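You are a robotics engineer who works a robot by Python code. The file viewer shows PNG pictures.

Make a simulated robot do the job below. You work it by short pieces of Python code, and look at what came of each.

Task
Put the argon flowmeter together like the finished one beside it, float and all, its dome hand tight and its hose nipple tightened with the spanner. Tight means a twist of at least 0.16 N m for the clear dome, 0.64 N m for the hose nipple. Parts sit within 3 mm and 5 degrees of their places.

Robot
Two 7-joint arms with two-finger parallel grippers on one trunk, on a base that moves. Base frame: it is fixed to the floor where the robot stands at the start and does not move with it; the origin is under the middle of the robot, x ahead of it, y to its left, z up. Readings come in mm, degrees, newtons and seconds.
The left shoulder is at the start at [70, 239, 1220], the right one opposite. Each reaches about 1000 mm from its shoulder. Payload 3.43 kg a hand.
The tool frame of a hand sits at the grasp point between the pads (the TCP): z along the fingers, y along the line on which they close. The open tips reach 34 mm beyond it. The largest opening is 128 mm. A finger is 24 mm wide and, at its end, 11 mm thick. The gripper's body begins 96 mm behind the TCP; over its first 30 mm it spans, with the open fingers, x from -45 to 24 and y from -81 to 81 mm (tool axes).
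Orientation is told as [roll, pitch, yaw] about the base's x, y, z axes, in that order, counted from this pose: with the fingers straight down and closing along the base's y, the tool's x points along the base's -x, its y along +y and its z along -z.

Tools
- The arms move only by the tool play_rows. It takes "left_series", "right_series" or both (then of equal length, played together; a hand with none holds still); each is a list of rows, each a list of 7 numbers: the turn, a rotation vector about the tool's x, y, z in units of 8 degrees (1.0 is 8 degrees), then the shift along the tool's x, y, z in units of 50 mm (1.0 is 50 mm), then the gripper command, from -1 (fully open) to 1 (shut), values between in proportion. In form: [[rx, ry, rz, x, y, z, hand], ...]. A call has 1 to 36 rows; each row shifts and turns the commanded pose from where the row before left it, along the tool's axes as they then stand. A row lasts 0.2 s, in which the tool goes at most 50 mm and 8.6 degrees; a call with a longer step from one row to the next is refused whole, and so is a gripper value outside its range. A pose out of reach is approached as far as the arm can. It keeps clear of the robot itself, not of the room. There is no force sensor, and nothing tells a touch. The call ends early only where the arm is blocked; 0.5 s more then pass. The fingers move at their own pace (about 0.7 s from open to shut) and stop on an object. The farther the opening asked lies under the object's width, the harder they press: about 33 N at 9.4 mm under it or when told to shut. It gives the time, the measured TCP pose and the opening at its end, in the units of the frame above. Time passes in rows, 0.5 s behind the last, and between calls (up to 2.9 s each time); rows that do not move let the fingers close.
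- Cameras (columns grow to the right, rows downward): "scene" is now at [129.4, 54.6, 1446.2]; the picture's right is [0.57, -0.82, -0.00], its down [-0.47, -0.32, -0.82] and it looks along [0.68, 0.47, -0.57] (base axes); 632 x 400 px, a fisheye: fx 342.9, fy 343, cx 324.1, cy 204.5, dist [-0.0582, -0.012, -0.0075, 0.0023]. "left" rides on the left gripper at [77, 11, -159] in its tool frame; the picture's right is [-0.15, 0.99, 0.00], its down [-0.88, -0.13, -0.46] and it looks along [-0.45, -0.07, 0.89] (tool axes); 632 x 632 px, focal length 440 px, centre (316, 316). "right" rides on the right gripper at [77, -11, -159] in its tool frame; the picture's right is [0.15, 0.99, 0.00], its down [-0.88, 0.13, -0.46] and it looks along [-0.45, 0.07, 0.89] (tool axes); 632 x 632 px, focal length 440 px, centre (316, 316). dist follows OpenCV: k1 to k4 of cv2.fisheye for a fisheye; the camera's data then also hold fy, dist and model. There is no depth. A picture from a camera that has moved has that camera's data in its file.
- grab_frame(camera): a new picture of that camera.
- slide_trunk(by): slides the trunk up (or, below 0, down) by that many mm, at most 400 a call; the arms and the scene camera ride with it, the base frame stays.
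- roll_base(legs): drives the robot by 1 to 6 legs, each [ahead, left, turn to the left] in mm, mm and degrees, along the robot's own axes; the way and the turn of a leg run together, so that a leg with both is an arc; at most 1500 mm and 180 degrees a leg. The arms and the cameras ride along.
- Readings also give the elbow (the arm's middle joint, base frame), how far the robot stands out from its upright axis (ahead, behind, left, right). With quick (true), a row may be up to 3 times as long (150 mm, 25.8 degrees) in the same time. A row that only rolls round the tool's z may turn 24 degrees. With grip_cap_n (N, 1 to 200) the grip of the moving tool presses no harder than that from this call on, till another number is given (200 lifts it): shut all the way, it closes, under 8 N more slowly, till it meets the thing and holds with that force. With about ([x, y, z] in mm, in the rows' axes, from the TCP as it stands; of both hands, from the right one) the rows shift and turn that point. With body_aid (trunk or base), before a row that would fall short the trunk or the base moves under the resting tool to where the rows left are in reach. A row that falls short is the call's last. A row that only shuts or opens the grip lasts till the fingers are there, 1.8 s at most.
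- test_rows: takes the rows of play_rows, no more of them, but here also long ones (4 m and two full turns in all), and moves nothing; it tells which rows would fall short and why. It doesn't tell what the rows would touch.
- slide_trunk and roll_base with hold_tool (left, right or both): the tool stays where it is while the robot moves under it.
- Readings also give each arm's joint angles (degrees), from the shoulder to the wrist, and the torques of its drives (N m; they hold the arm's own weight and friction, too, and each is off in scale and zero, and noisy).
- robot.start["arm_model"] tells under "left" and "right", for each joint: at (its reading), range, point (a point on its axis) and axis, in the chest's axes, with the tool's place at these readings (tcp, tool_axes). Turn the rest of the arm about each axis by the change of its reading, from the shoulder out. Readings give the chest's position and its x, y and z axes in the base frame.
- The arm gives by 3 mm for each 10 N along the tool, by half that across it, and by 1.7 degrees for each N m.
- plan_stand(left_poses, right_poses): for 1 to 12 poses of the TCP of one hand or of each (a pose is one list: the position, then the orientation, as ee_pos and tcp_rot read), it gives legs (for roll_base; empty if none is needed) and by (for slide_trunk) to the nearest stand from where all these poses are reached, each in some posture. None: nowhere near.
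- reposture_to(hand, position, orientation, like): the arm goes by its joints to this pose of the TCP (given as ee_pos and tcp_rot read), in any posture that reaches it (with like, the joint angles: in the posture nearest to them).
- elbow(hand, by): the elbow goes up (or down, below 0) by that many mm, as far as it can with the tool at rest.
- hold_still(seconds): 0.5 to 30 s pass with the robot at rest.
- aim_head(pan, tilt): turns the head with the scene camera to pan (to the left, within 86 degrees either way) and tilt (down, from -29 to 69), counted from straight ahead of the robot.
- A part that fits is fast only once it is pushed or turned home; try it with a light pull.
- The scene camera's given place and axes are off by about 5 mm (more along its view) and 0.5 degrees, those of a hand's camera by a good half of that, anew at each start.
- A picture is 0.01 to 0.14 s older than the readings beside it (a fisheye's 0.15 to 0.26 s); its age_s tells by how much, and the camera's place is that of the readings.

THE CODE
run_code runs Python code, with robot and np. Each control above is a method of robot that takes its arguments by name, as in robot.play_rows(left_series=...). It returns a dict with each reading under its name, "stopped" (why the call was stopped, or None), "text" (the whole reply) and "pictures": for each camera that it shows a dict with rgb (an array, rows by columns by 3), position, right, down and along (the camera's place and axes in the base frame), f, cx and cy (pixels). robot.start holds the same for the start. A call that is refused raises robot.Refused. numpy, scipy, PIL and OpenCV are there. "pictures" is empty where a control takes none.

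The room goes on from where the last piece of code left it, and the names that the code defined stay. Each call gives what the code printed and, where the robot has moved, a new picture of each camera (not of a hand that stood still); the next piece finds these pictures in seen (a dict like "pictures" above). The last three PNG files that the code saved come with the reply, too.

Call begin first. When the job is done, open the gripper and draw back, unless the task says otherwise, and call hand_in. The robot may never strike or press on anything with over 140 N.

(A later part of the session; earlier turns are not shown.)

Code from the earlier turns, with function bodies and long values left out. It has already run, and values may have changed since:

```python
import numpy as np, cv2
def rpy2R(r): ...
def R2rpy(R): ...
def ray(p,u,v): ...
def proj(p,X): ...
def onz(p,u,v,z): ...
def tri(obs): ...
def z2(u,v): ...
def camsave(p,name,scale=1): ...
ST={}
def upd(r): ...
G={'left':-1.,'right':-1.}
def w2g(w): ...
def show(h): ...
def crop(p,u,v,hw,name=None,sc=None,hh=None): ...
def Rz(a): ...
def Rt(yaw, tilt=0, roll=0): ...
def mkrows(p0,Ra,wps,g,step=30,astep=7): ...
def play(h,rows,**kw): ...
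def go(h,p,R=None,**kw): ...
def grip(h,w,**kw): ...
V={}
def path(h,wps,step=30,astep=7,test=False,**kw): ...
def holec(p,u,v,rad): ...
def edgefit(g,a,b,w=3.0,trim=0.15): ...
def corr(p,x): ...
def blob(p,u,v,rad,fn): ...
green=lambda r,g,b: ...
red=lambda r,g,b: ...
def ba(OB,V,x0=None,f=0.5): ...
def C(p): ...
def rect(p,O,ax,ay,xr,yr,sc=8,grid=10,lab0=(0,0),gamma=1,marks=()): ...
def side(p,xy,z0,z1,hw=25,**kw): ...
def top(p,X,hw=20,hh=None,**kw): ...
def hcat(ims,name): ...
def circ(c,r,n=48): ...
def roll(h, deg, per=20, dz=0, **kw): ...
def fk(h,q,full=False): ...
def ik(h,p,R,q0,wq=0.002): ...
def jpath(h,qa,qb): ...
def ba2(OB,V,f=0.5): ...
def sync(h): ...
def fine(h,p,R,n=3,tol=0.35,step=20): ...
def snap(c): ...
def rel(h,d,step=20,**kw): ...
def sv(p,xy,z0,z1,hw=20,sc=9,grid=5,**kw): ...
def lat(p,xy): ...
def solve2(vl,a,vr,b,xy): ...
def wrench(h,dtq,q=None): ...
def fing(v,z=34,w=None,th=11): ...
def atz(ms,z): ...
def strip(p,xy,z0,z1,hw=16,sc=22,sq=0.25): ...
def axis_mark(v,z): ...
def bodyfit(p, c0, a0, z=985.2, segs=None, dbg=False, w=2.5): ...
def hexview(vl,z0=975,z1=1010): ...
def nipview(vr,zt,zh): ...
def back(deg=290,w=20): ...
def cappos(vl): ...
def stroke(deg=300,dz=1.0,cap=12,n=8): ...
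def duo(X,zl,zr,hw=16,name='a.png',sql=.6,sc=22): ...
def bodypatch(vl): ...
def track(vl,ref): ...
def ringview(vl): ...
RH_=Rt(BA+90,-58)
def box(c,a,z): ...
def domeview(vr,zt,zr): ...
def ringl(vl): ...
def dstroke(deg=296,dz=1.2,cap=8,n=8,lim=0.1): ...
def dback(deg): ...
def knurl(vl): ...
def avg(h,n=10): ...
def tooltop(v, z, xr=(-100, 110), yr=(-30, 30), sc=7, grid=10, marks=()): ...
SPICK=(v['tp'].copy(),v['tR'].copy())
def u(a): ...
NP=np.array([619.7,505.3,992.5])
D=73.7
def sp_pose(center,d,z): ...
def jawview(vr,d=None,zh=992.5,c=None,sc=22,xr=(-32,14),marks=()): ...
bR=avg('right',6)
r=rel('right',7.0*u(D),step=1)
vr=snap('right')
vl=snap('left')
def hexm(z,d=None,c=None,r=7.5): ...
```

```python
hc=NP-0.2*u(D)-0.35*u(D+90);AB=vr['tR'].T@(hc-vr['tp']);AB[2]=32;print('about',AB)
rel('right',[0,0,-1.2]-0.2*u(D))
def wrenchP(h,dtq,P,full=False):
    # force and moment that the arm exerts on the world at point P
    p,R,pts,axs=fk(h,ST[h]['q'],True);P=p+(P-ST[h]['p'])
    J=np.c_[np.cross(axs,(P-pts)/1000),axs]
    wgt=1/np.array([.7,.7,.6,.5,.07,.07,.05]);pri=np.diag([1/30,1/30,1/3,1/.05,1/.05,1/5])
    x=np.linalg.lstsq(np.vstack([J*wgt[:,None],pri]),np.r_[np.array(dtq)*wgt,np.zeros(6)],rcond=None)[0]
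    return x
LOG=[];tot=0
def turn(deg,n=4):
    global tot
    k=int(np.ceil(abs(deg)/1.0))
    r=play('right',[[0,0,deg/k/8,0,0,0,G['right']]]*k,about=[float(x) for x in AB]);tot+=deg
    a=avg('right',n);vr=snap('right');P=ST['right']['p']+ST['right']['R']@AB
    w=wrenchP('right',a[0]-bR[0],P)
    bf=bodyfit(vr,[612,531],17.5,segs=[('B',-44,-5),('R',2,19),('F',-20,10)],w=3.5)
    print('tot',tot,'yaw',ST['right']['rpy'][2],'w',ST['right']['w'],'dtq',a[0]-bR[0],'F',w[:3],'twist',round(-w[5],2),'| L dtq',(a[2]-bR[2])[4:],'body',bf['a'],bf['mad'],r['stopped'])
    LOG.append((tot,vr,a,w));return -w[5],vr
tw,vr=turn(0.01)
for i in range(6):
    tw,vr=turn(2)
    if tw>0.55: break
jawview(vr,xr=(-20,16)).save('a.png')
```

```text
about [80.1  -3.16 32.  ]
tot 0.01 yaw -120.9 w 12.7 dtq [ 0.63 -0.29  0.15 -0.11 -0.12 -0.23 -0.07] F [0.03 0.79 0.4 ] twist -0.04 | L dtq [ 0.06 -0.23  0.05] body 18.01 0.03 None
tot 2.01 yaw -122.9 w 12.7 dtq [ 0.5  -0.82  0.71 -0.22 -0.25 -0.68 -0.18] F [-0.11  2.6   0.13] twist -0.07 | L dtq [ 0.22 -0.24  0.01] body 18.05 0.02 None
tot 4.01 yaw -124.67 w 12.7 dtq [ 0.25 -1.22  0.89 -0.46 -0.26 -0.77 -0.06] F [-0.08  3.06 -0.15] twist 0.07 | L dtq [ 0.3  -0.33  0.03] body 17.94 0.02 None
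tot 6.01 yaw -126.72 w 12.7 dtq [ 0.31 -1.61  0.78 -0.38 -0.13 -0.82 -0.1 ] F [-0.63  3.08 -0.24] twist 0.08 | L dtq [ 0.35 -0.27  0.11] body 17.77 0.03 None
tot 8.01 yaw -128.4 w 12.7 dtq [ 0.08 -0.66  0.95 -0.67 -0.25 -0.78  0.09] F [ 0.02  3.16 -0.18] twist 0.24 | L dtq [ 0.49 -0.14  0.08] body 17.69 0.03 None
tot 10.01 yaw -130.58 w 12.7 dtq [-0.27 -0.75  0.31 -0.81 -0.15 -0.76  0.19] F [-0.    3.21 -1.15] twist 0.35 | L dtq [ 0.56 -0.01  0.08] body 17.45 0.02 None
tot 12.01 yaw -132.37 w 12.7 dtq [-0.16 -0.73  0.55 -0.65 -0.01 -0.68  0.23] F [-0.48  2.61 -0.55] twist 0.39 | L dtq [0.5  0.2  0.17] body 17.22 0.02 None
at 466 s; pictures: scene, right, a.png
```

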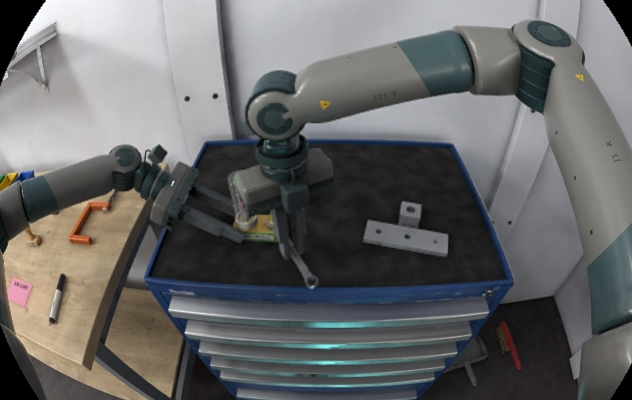

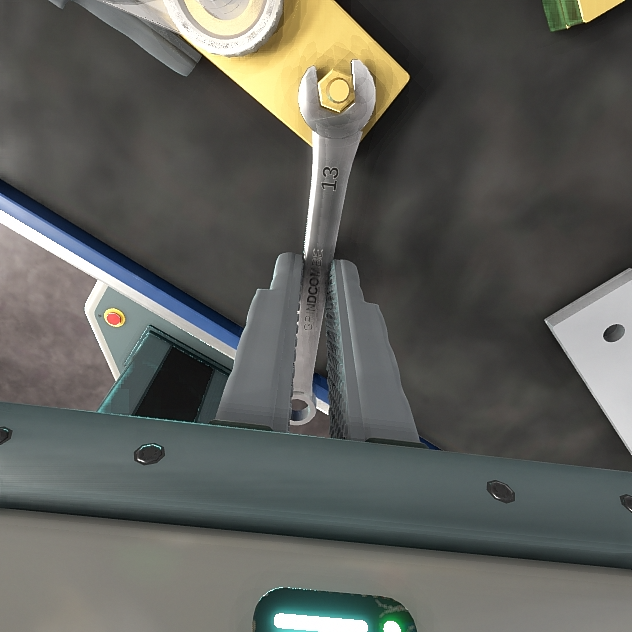

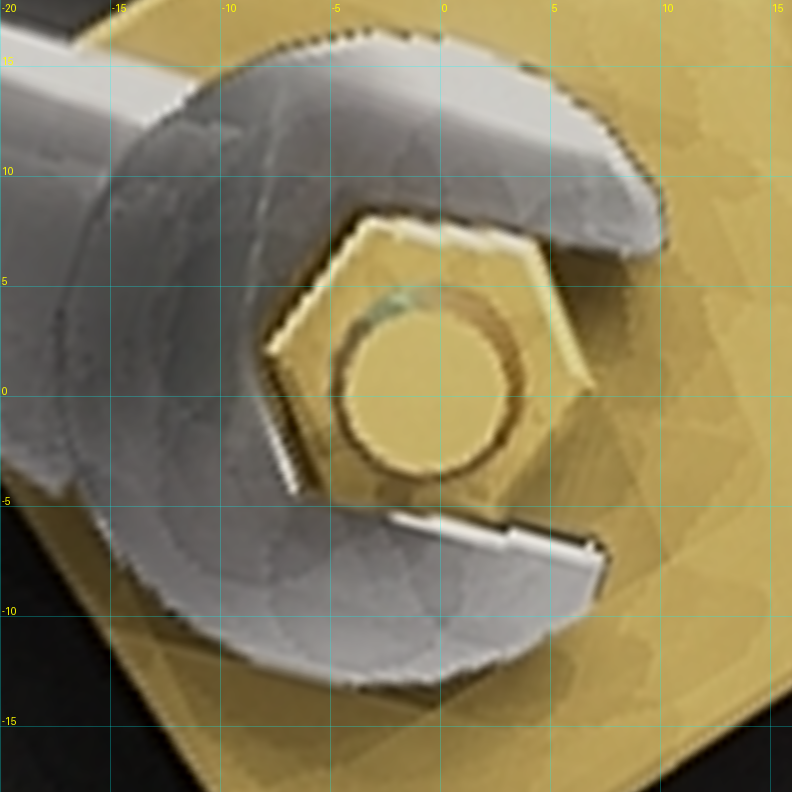

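```python
for i in range(8):
    tw,vr=turn(2)
    if tw>0.8: break
jawview(vr,xr=(-20,16)).save('a.png')
```

```text
tot 14.01 yaw -134.36 w 12.7 dtq [ 0.49  0.09  1.19 -0.73 -0.23 -0.79  0.32] F [-0.02  3.05  0.65] twist 0.49 | L dtq [0.65 0.17 0.21] body 17.07 0.02 None
tot 16.009999999999998 yaw -136.17 w 12.7 dtq [-0.1   0.05  0.57 -0.7  -0.14 -0.9   0.5 ] F [-0.01  3.68 -0.75] twist 0.7 | L dtq [0.6  0.21 0.22] body 16.91 0.02 None
tot 18.009999999999998 yaw -138.15 w 12.7 dtq [-0.05 -0.32  1.08 -1.05 -0.19 -1.39  0.42] F [-0.48  5.42 -0.85] twist 0.76 | L dtq [0.68 0.29 0.38] body 16.75 0.02 None
tot 20.009999999999998 yaw -139.77 w 12.7 dtq [-0.35  0.27  1.09 -1.64 -0.31 -1.41  0.55] F [ 0.22  5.81 -1.2 ] twist 0.89 | L dtq [0.87 0.14 0.24] body 16.71 0.02 None
at 477 s; pictures: scene, right, a.png
```

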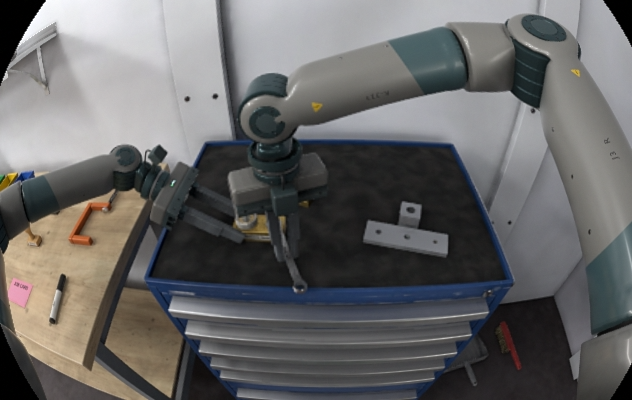

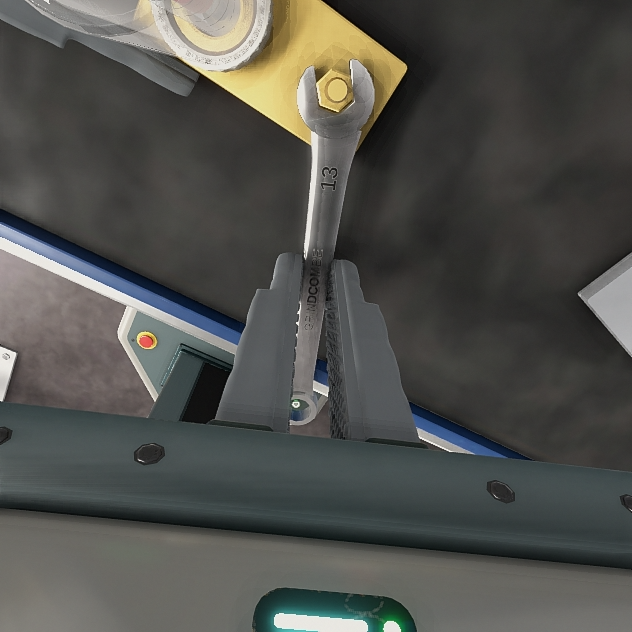

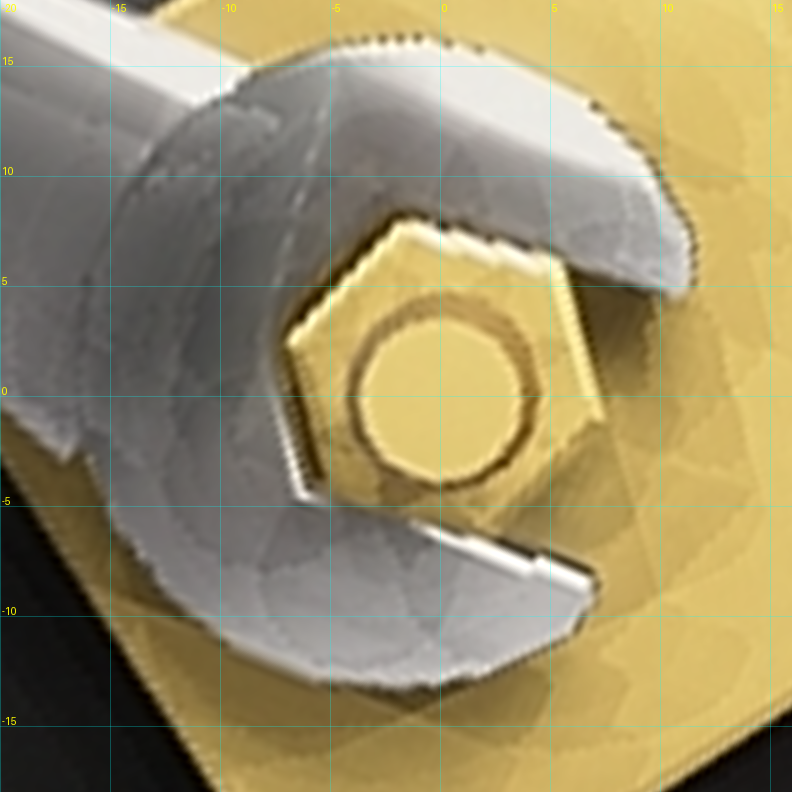

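```python
a=avg('right',12);P=ST['right']['p']+ST['right']['R']@AB
w=wrenchP('right',a[0]-bR[0],P);print(w,a[0]-bR[0])
p,R,pts,axs=fk('right',ST['right']['q'],True);J=np.c_[np.cross(axs,(p+R@AB-pts)/1000),axs];print('model',J@w)
tw,vr=turn(1.0,n=10)
```

```text
[ 0.18  5.25 -1.05  0.01  0.01 -0.83] [-0.11  0.22  0.82 -1.48 -0.27 -1.28  0.52]
model [-0.09 -0.67  1.05 -1.53 -0.28 -1.26  0.53]
tot 21.009999999999998 yaw -140.99 w 12.7 dtq [ 0.41 -0.34  1.35 -1.99 -0.3  -1.36  0.58] F [ 0.05  5.45 -0.13] twist 0.91 | L dtq [0.87 0.22 0.38] body 16.69 0.02 None
at 488 s; pictures: scene
```

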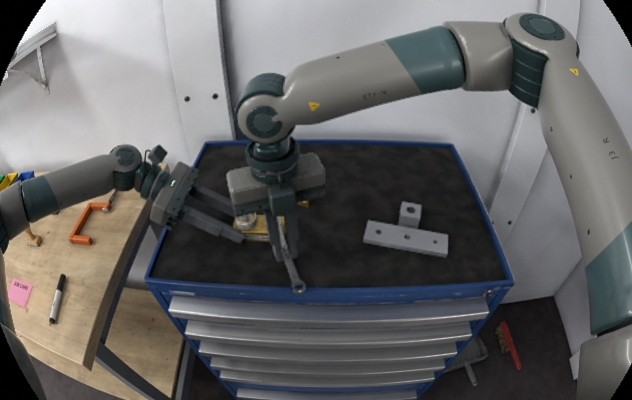

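```python
tw,vr=turn(-2.0);tw,vr=turn(-1.5)
D2=D-14.5
jawview(vr,d=D2,xr=(-20,16)).save('a.png')
```

```text
tot 19.009999999999998 yaw -139.72 w 12.7 dtq [-0.37  0.48  0.38 -0.29 -0.09 -0.58  0.12] F [-0.11  2.28 -0.7 ] twist 0.27 | L dtq [0.63 0.09 0.13] body 17.3 0.02 None
tot 17.509999999999998 yaw -138.32 w 12.7 dtq [ 0.43  0.76  0.87 -0.57 -0.19 -0.32 -0.13] F [0.04 1.08 1.01] twist -0.06 | L dtq [ 0.39 -0.03  0.07] body 17.81 0.02 None
at 494 s; pictures: scene, right, a.png
```

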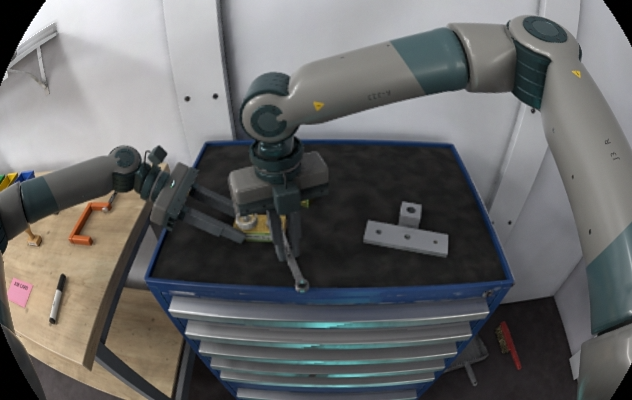

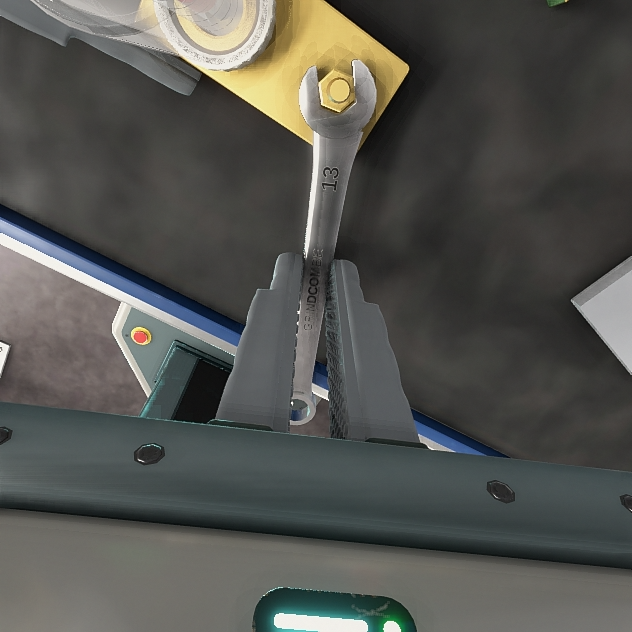

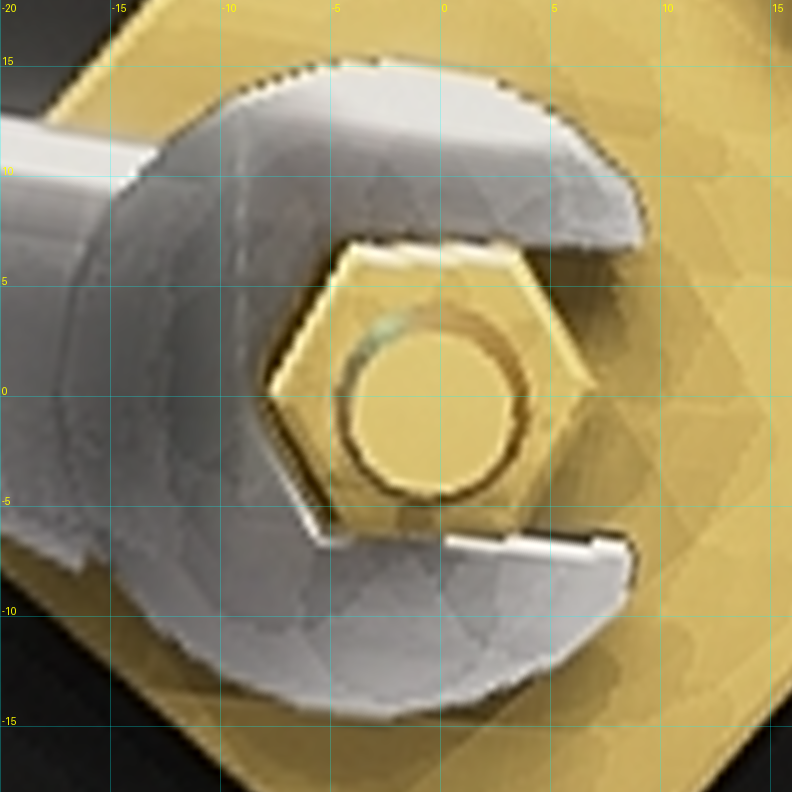

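```python
tw,vr=turn(-1.3,n=2)
r=rel('right',-22*u(59.3),step=1.5)
vr=snap('right');show('right');a=jawview(vr,d=D2,sc=16)
rel('right',[0,0,45],step=10);snap('right')
path('right',[([620,385,1072],Rt(-137)),([720,375,1075],Rt(-137))],step=20)
roll('right',105.5,per=12);snap('right');show('right')
sp=SPICK[0]
path('right',[([870,400,1070],Rt(117.5)),([sp[0]+0.5,sp[1]+0.5,1010],Rt(117.5),12)],step=20)
vr=snap('right');show('right')
a.save('a.png');tooltop(vr,vr['tp'][2]-30).save('b.png')
```

```text
tot 16.209999999999997 yaw -137.2 w 12.7 dtq [-0.46 -0.59  0.42  0.34  0.16 -0.2  -0.17] F [-1.    0.44 -0.22] twist -0.09 | L dtq [0.46 0.03 0.07] body 17.68 0.02 None
right p [ 552.27  429.05 1021.31] rpy [   0.09    0.23 -136.91] w 12.7 q [110.1, 9.7, -107.5, 108.9, -75.5, 70.9, 70.8] el [646.2, 120.8, 1360.9] t None
right p [ 721.25  376.36 1076.47] rpy [  0.04   0.33 117.35] w 12.7 q [118.1, 16.6, -119.7, 90.0, -62.0, 71.5, 144.2] el [638.1, 57.9, 1409.1] t None
right p [ 892.13  406.16 1009.38] rpy [ -0.16  -0.09 117.65] w 12.7 q [100.5, 4.5, -118.4, 40.5, -62.1, 80.5, 113.4] el [652.7, 162.7, 1288.4] t None
at 509 s; pictures: scene, right, a.png, b.png
```

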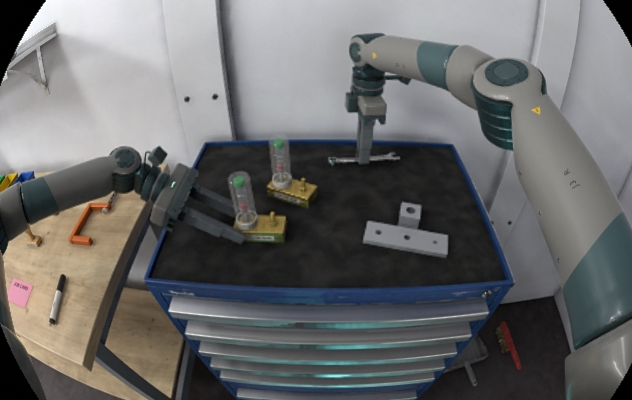

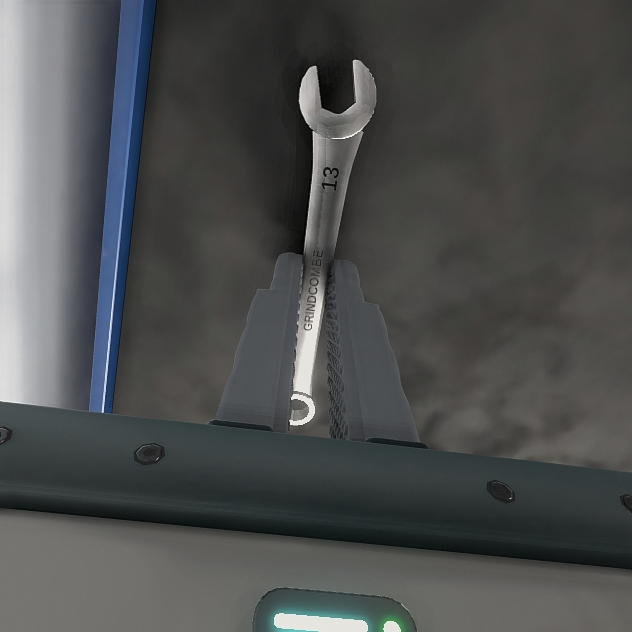

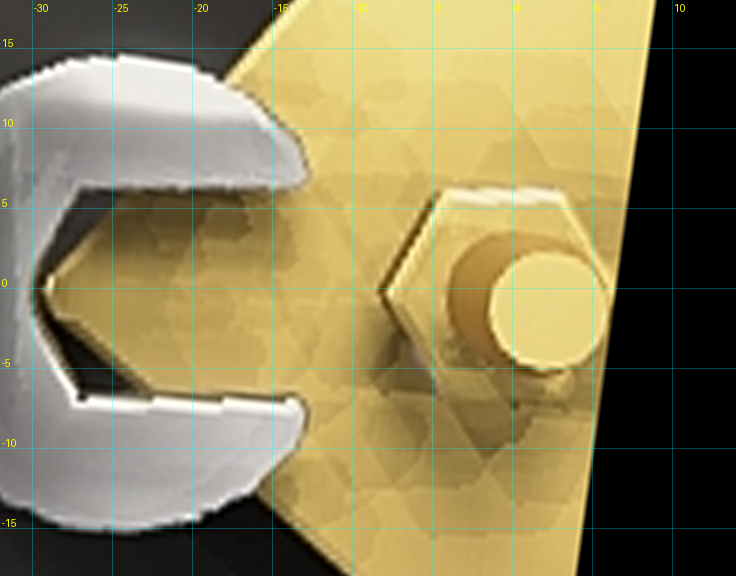

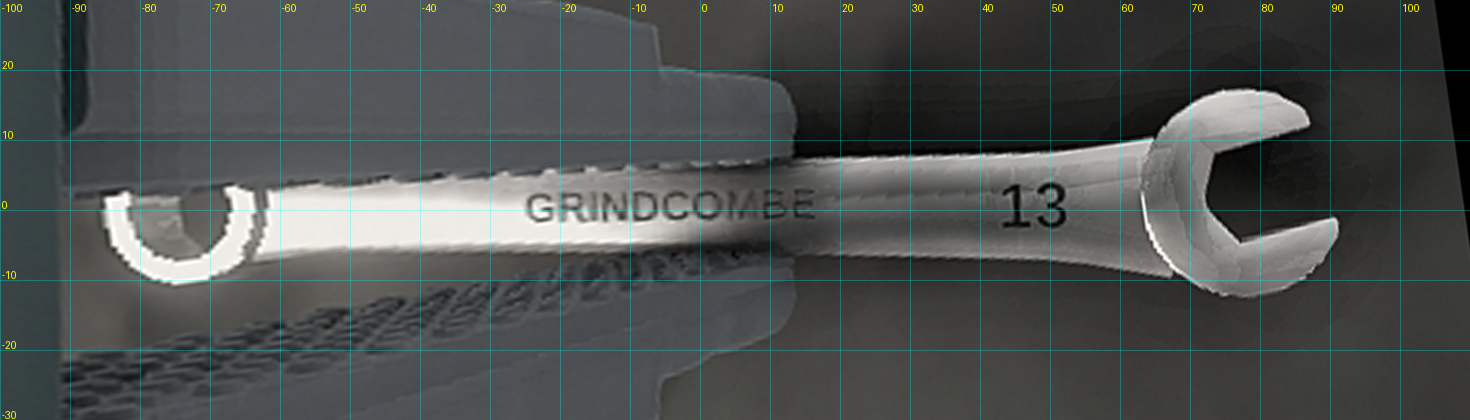

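```python
rel('right',[0,0,-10],step=3);tq0=avg('right',3)[0]
for i in range(6):
    r=rel('right',[0,0,-1.2],step=1);F=wrench('right',np.array(r['right_joint torques'])-tq0);vr=snap('right');print(ST['right']['p'],F)
    if F[2]>1.3 or ST['right']['p'][2]<994.8: break
grip('right',36)
rel('right',[0,0,60],step=12);vr=snap('right');show('right');tooltop(vr,964).save('a.png')
go('right',[760,350,1150],Rt(117.5),step=25)
grip('left',80,grip_cap_n=200)
snap('left');rel('left',-70*RH_[:,2]+[0,0,10],step=10);vl=snap('left');show('left');V['lf1']=vl
```

```text
[892.78 406.81 999.08] [-0.36 -0.64  0.08]
[892.21 405.51 996.88] [-0.31 -0.48  0.34]
[891.81 405.66 995.39] [-0.09 -0.6  -0.08]
[892.43 405.75 995.8 ] [-0.73 -0.5   1.2 ]
[892.43 405.84 995.7 ] [-0.06 -0.78  1.8 ]
right p [ 892.89  404.9  1052.32] rpy [ -0.07  -0.2  117.65] w 35.6 q [103.0, 4.0, -117.1, 38.1, -61.4, 84.5, 112.1] el [649.5, 162.0, 1308.5] t None
left p [ 575.58  639.55 1037.36] rpy [  0.1   58.54 108.01] w 79.7 q [92.1, 61.6, -101.4, 97.8, 147.9, -56.1, 99.9] el [180.6, 889.1, 1220.3] t None
at 523 s; pictures: scene, right, left, a.png
```

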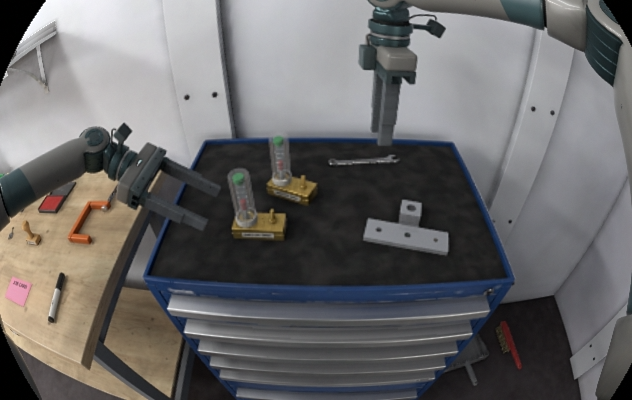

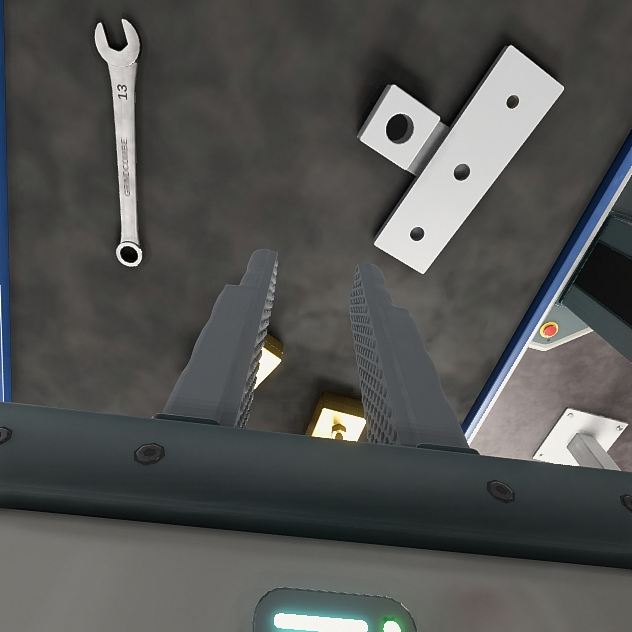

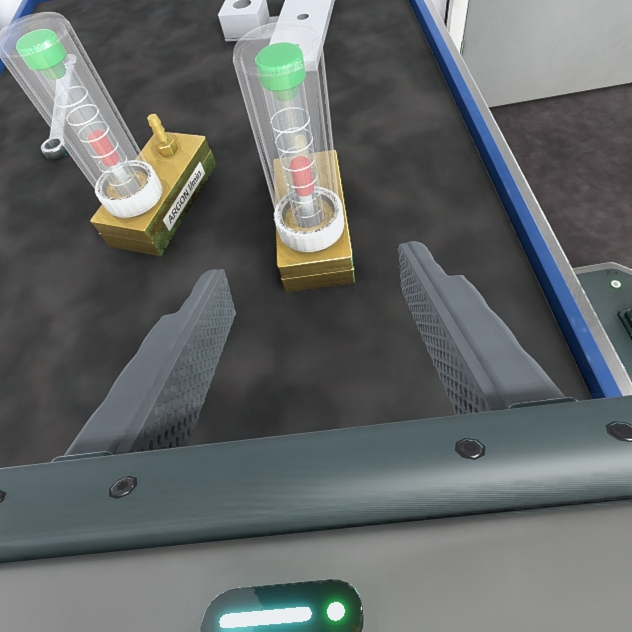

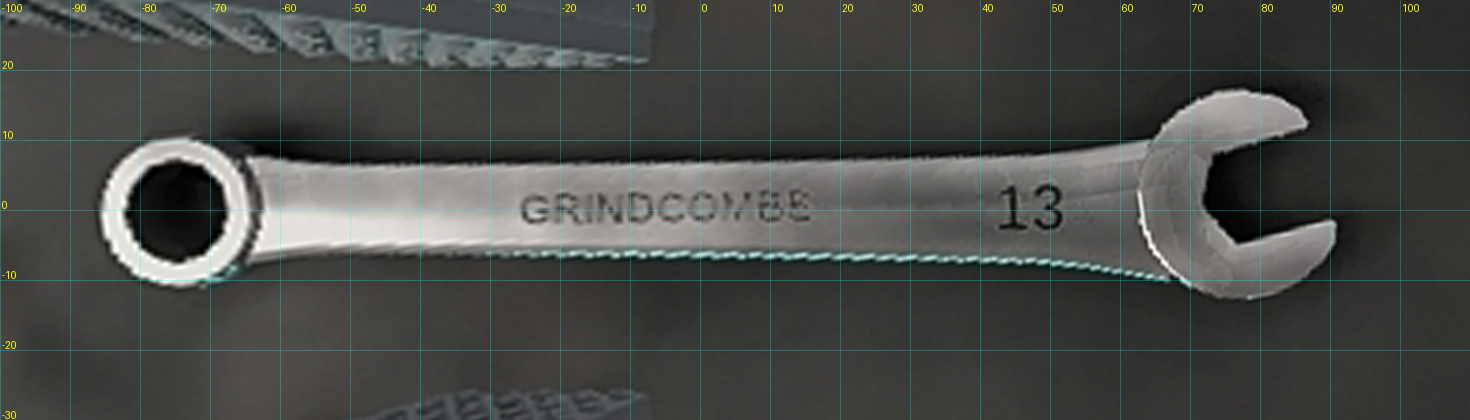

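```python
G['left']=-1.;G['right']=-1.
go('left',[520,740,1170],Rt(108,-45),step=25)
roll('right',-300,per=20);snap('right')
path('right',[([690,420,1170],Rt(60,20)),([665,440,1110],Rt(72,38))],step=20)
vr=snap('right');show('right')
hcat([sv(vr,[605.0,552.3],970,1105,25,sc=7),sv(vr,[735.0,540.6],970,1105,25,sc=7),sv(vr,[619.7,505.0],975,1025,14,sc=12),sv(vr,[733.0,491.0],975,1025,14,sc=12)],'a.png')
for k in ['r5','r6','r7','r4']:
    pass
print(tri([(C(V['r5']),702/1.5,245/1.5),(C(V['r6']),378/1.5,81/1.5),(C(V['r4']),520/1.5,517/1.5)]))
```

```text
right p [ 664.76  439.79 1110.49] rpy [ -0.24 -37.81  71.98] w 128.0 q [92.7, 30.7, -81.6, 116.5, -106.1, 66.9, -142.3] el [679.1, -27.4, 1251.8] t None
(array([ 731.54,  490.08, 1011.94]), array([0.45, 0.25, 0.34]))
at 531 s; pictures: scene, right, left, a.png
```

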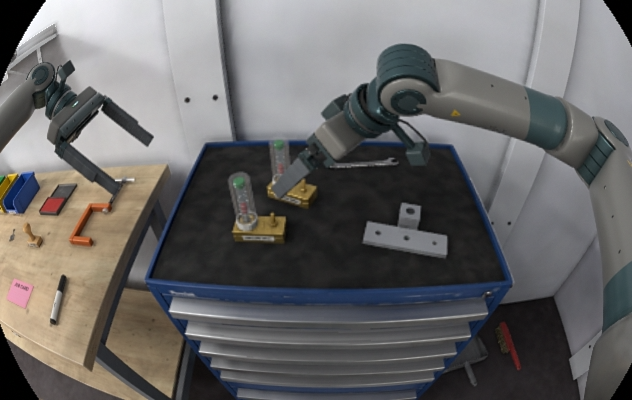

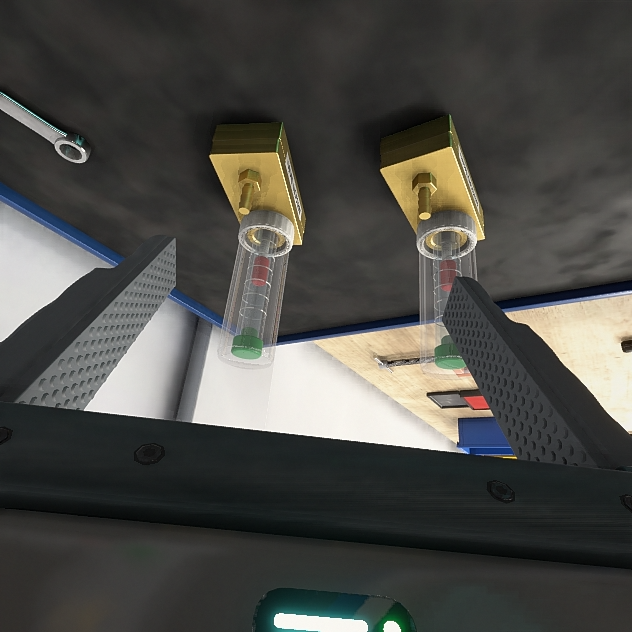

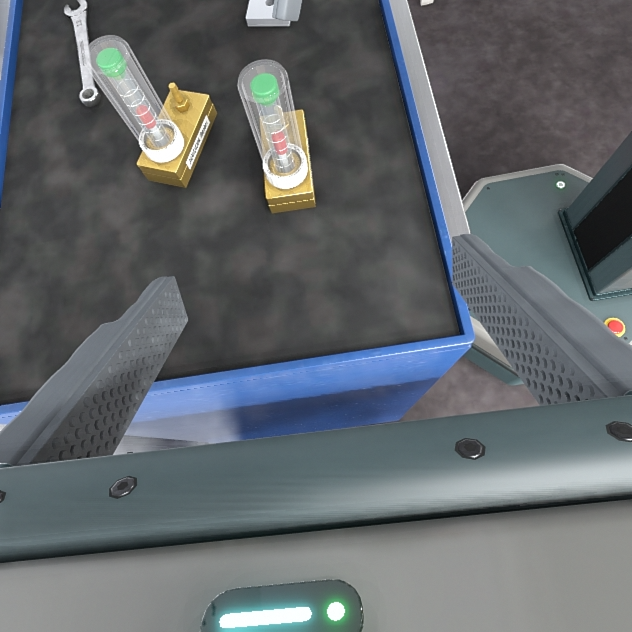

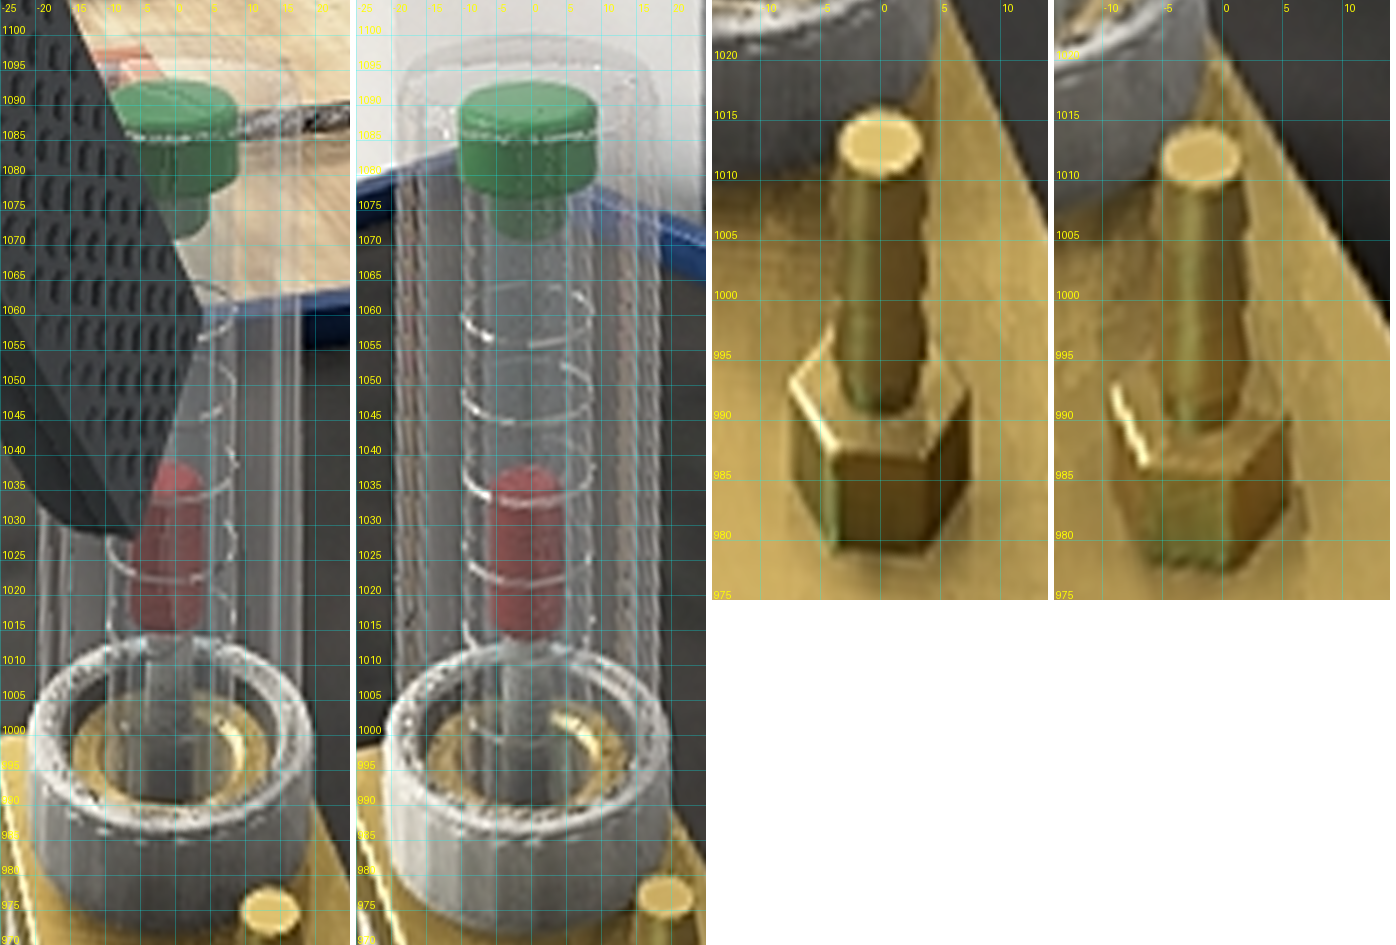

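```python
path('right',[([660,380,1200],Rt(50,15)),([680,230,1240],Rt(20))],step=25)
robot.hold_still(seconds=1.0)
snap('right');show('right');show('left')
crop(snap('scene'),315,200,150,'a.png',sc=5,hh=75)
```

```text
right p [ 679.46  229.46 1239.98] rpy [ 0.44 -0.03 20.02] w 128.0 q [118.1, 38.2, -88.9, 102.1, -64.1, 102.5, -112.9] el [626.7, -98.4, 1387.7] t None
left p [ 518.   739.  1170.4] rpy [0.0, 44.8, 107.8] w 127.6 q [110.1, 67.3, -99.1, 92.3, 139.1, -80.9, 112.7] el [130.2, 892.4, 1283.6] t None
at 535 s; pictures: scene, right, a.png
```

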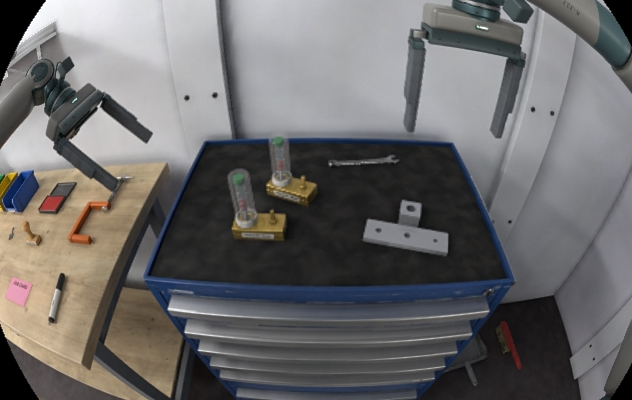

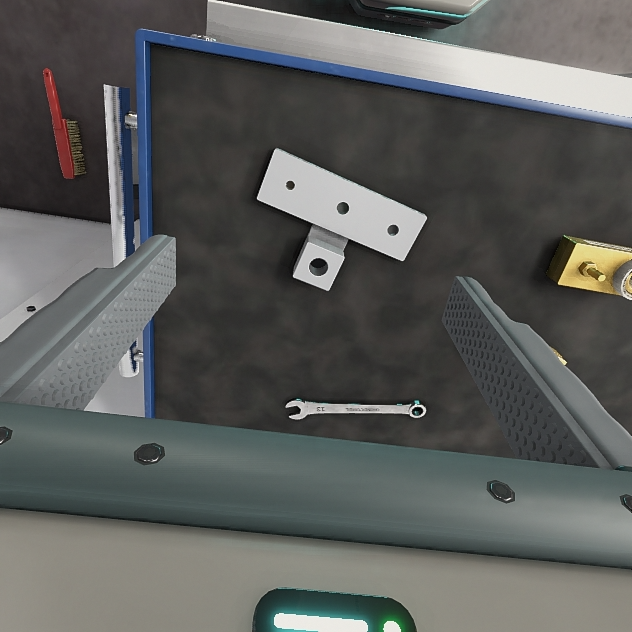

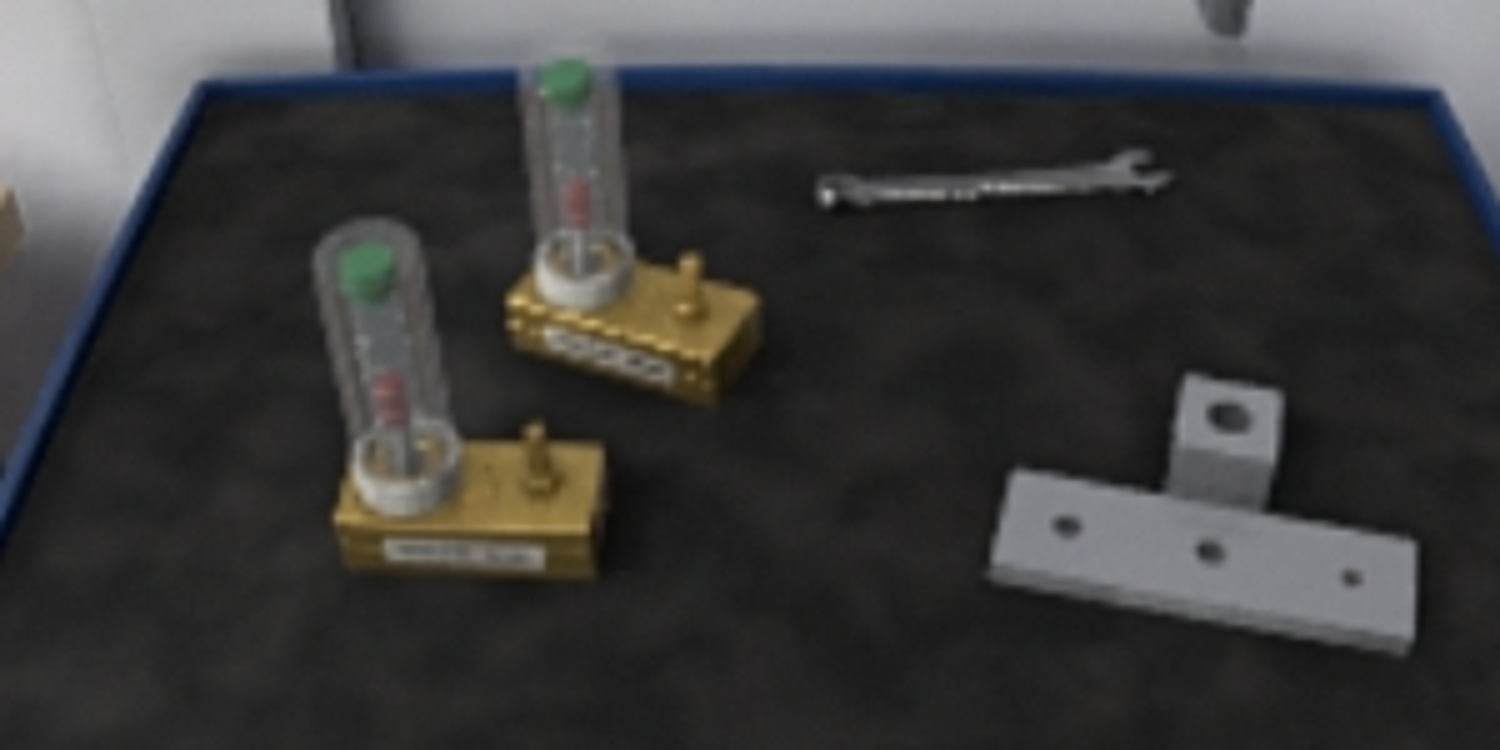

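Request:
hand_in()

```text
Handed in.
```

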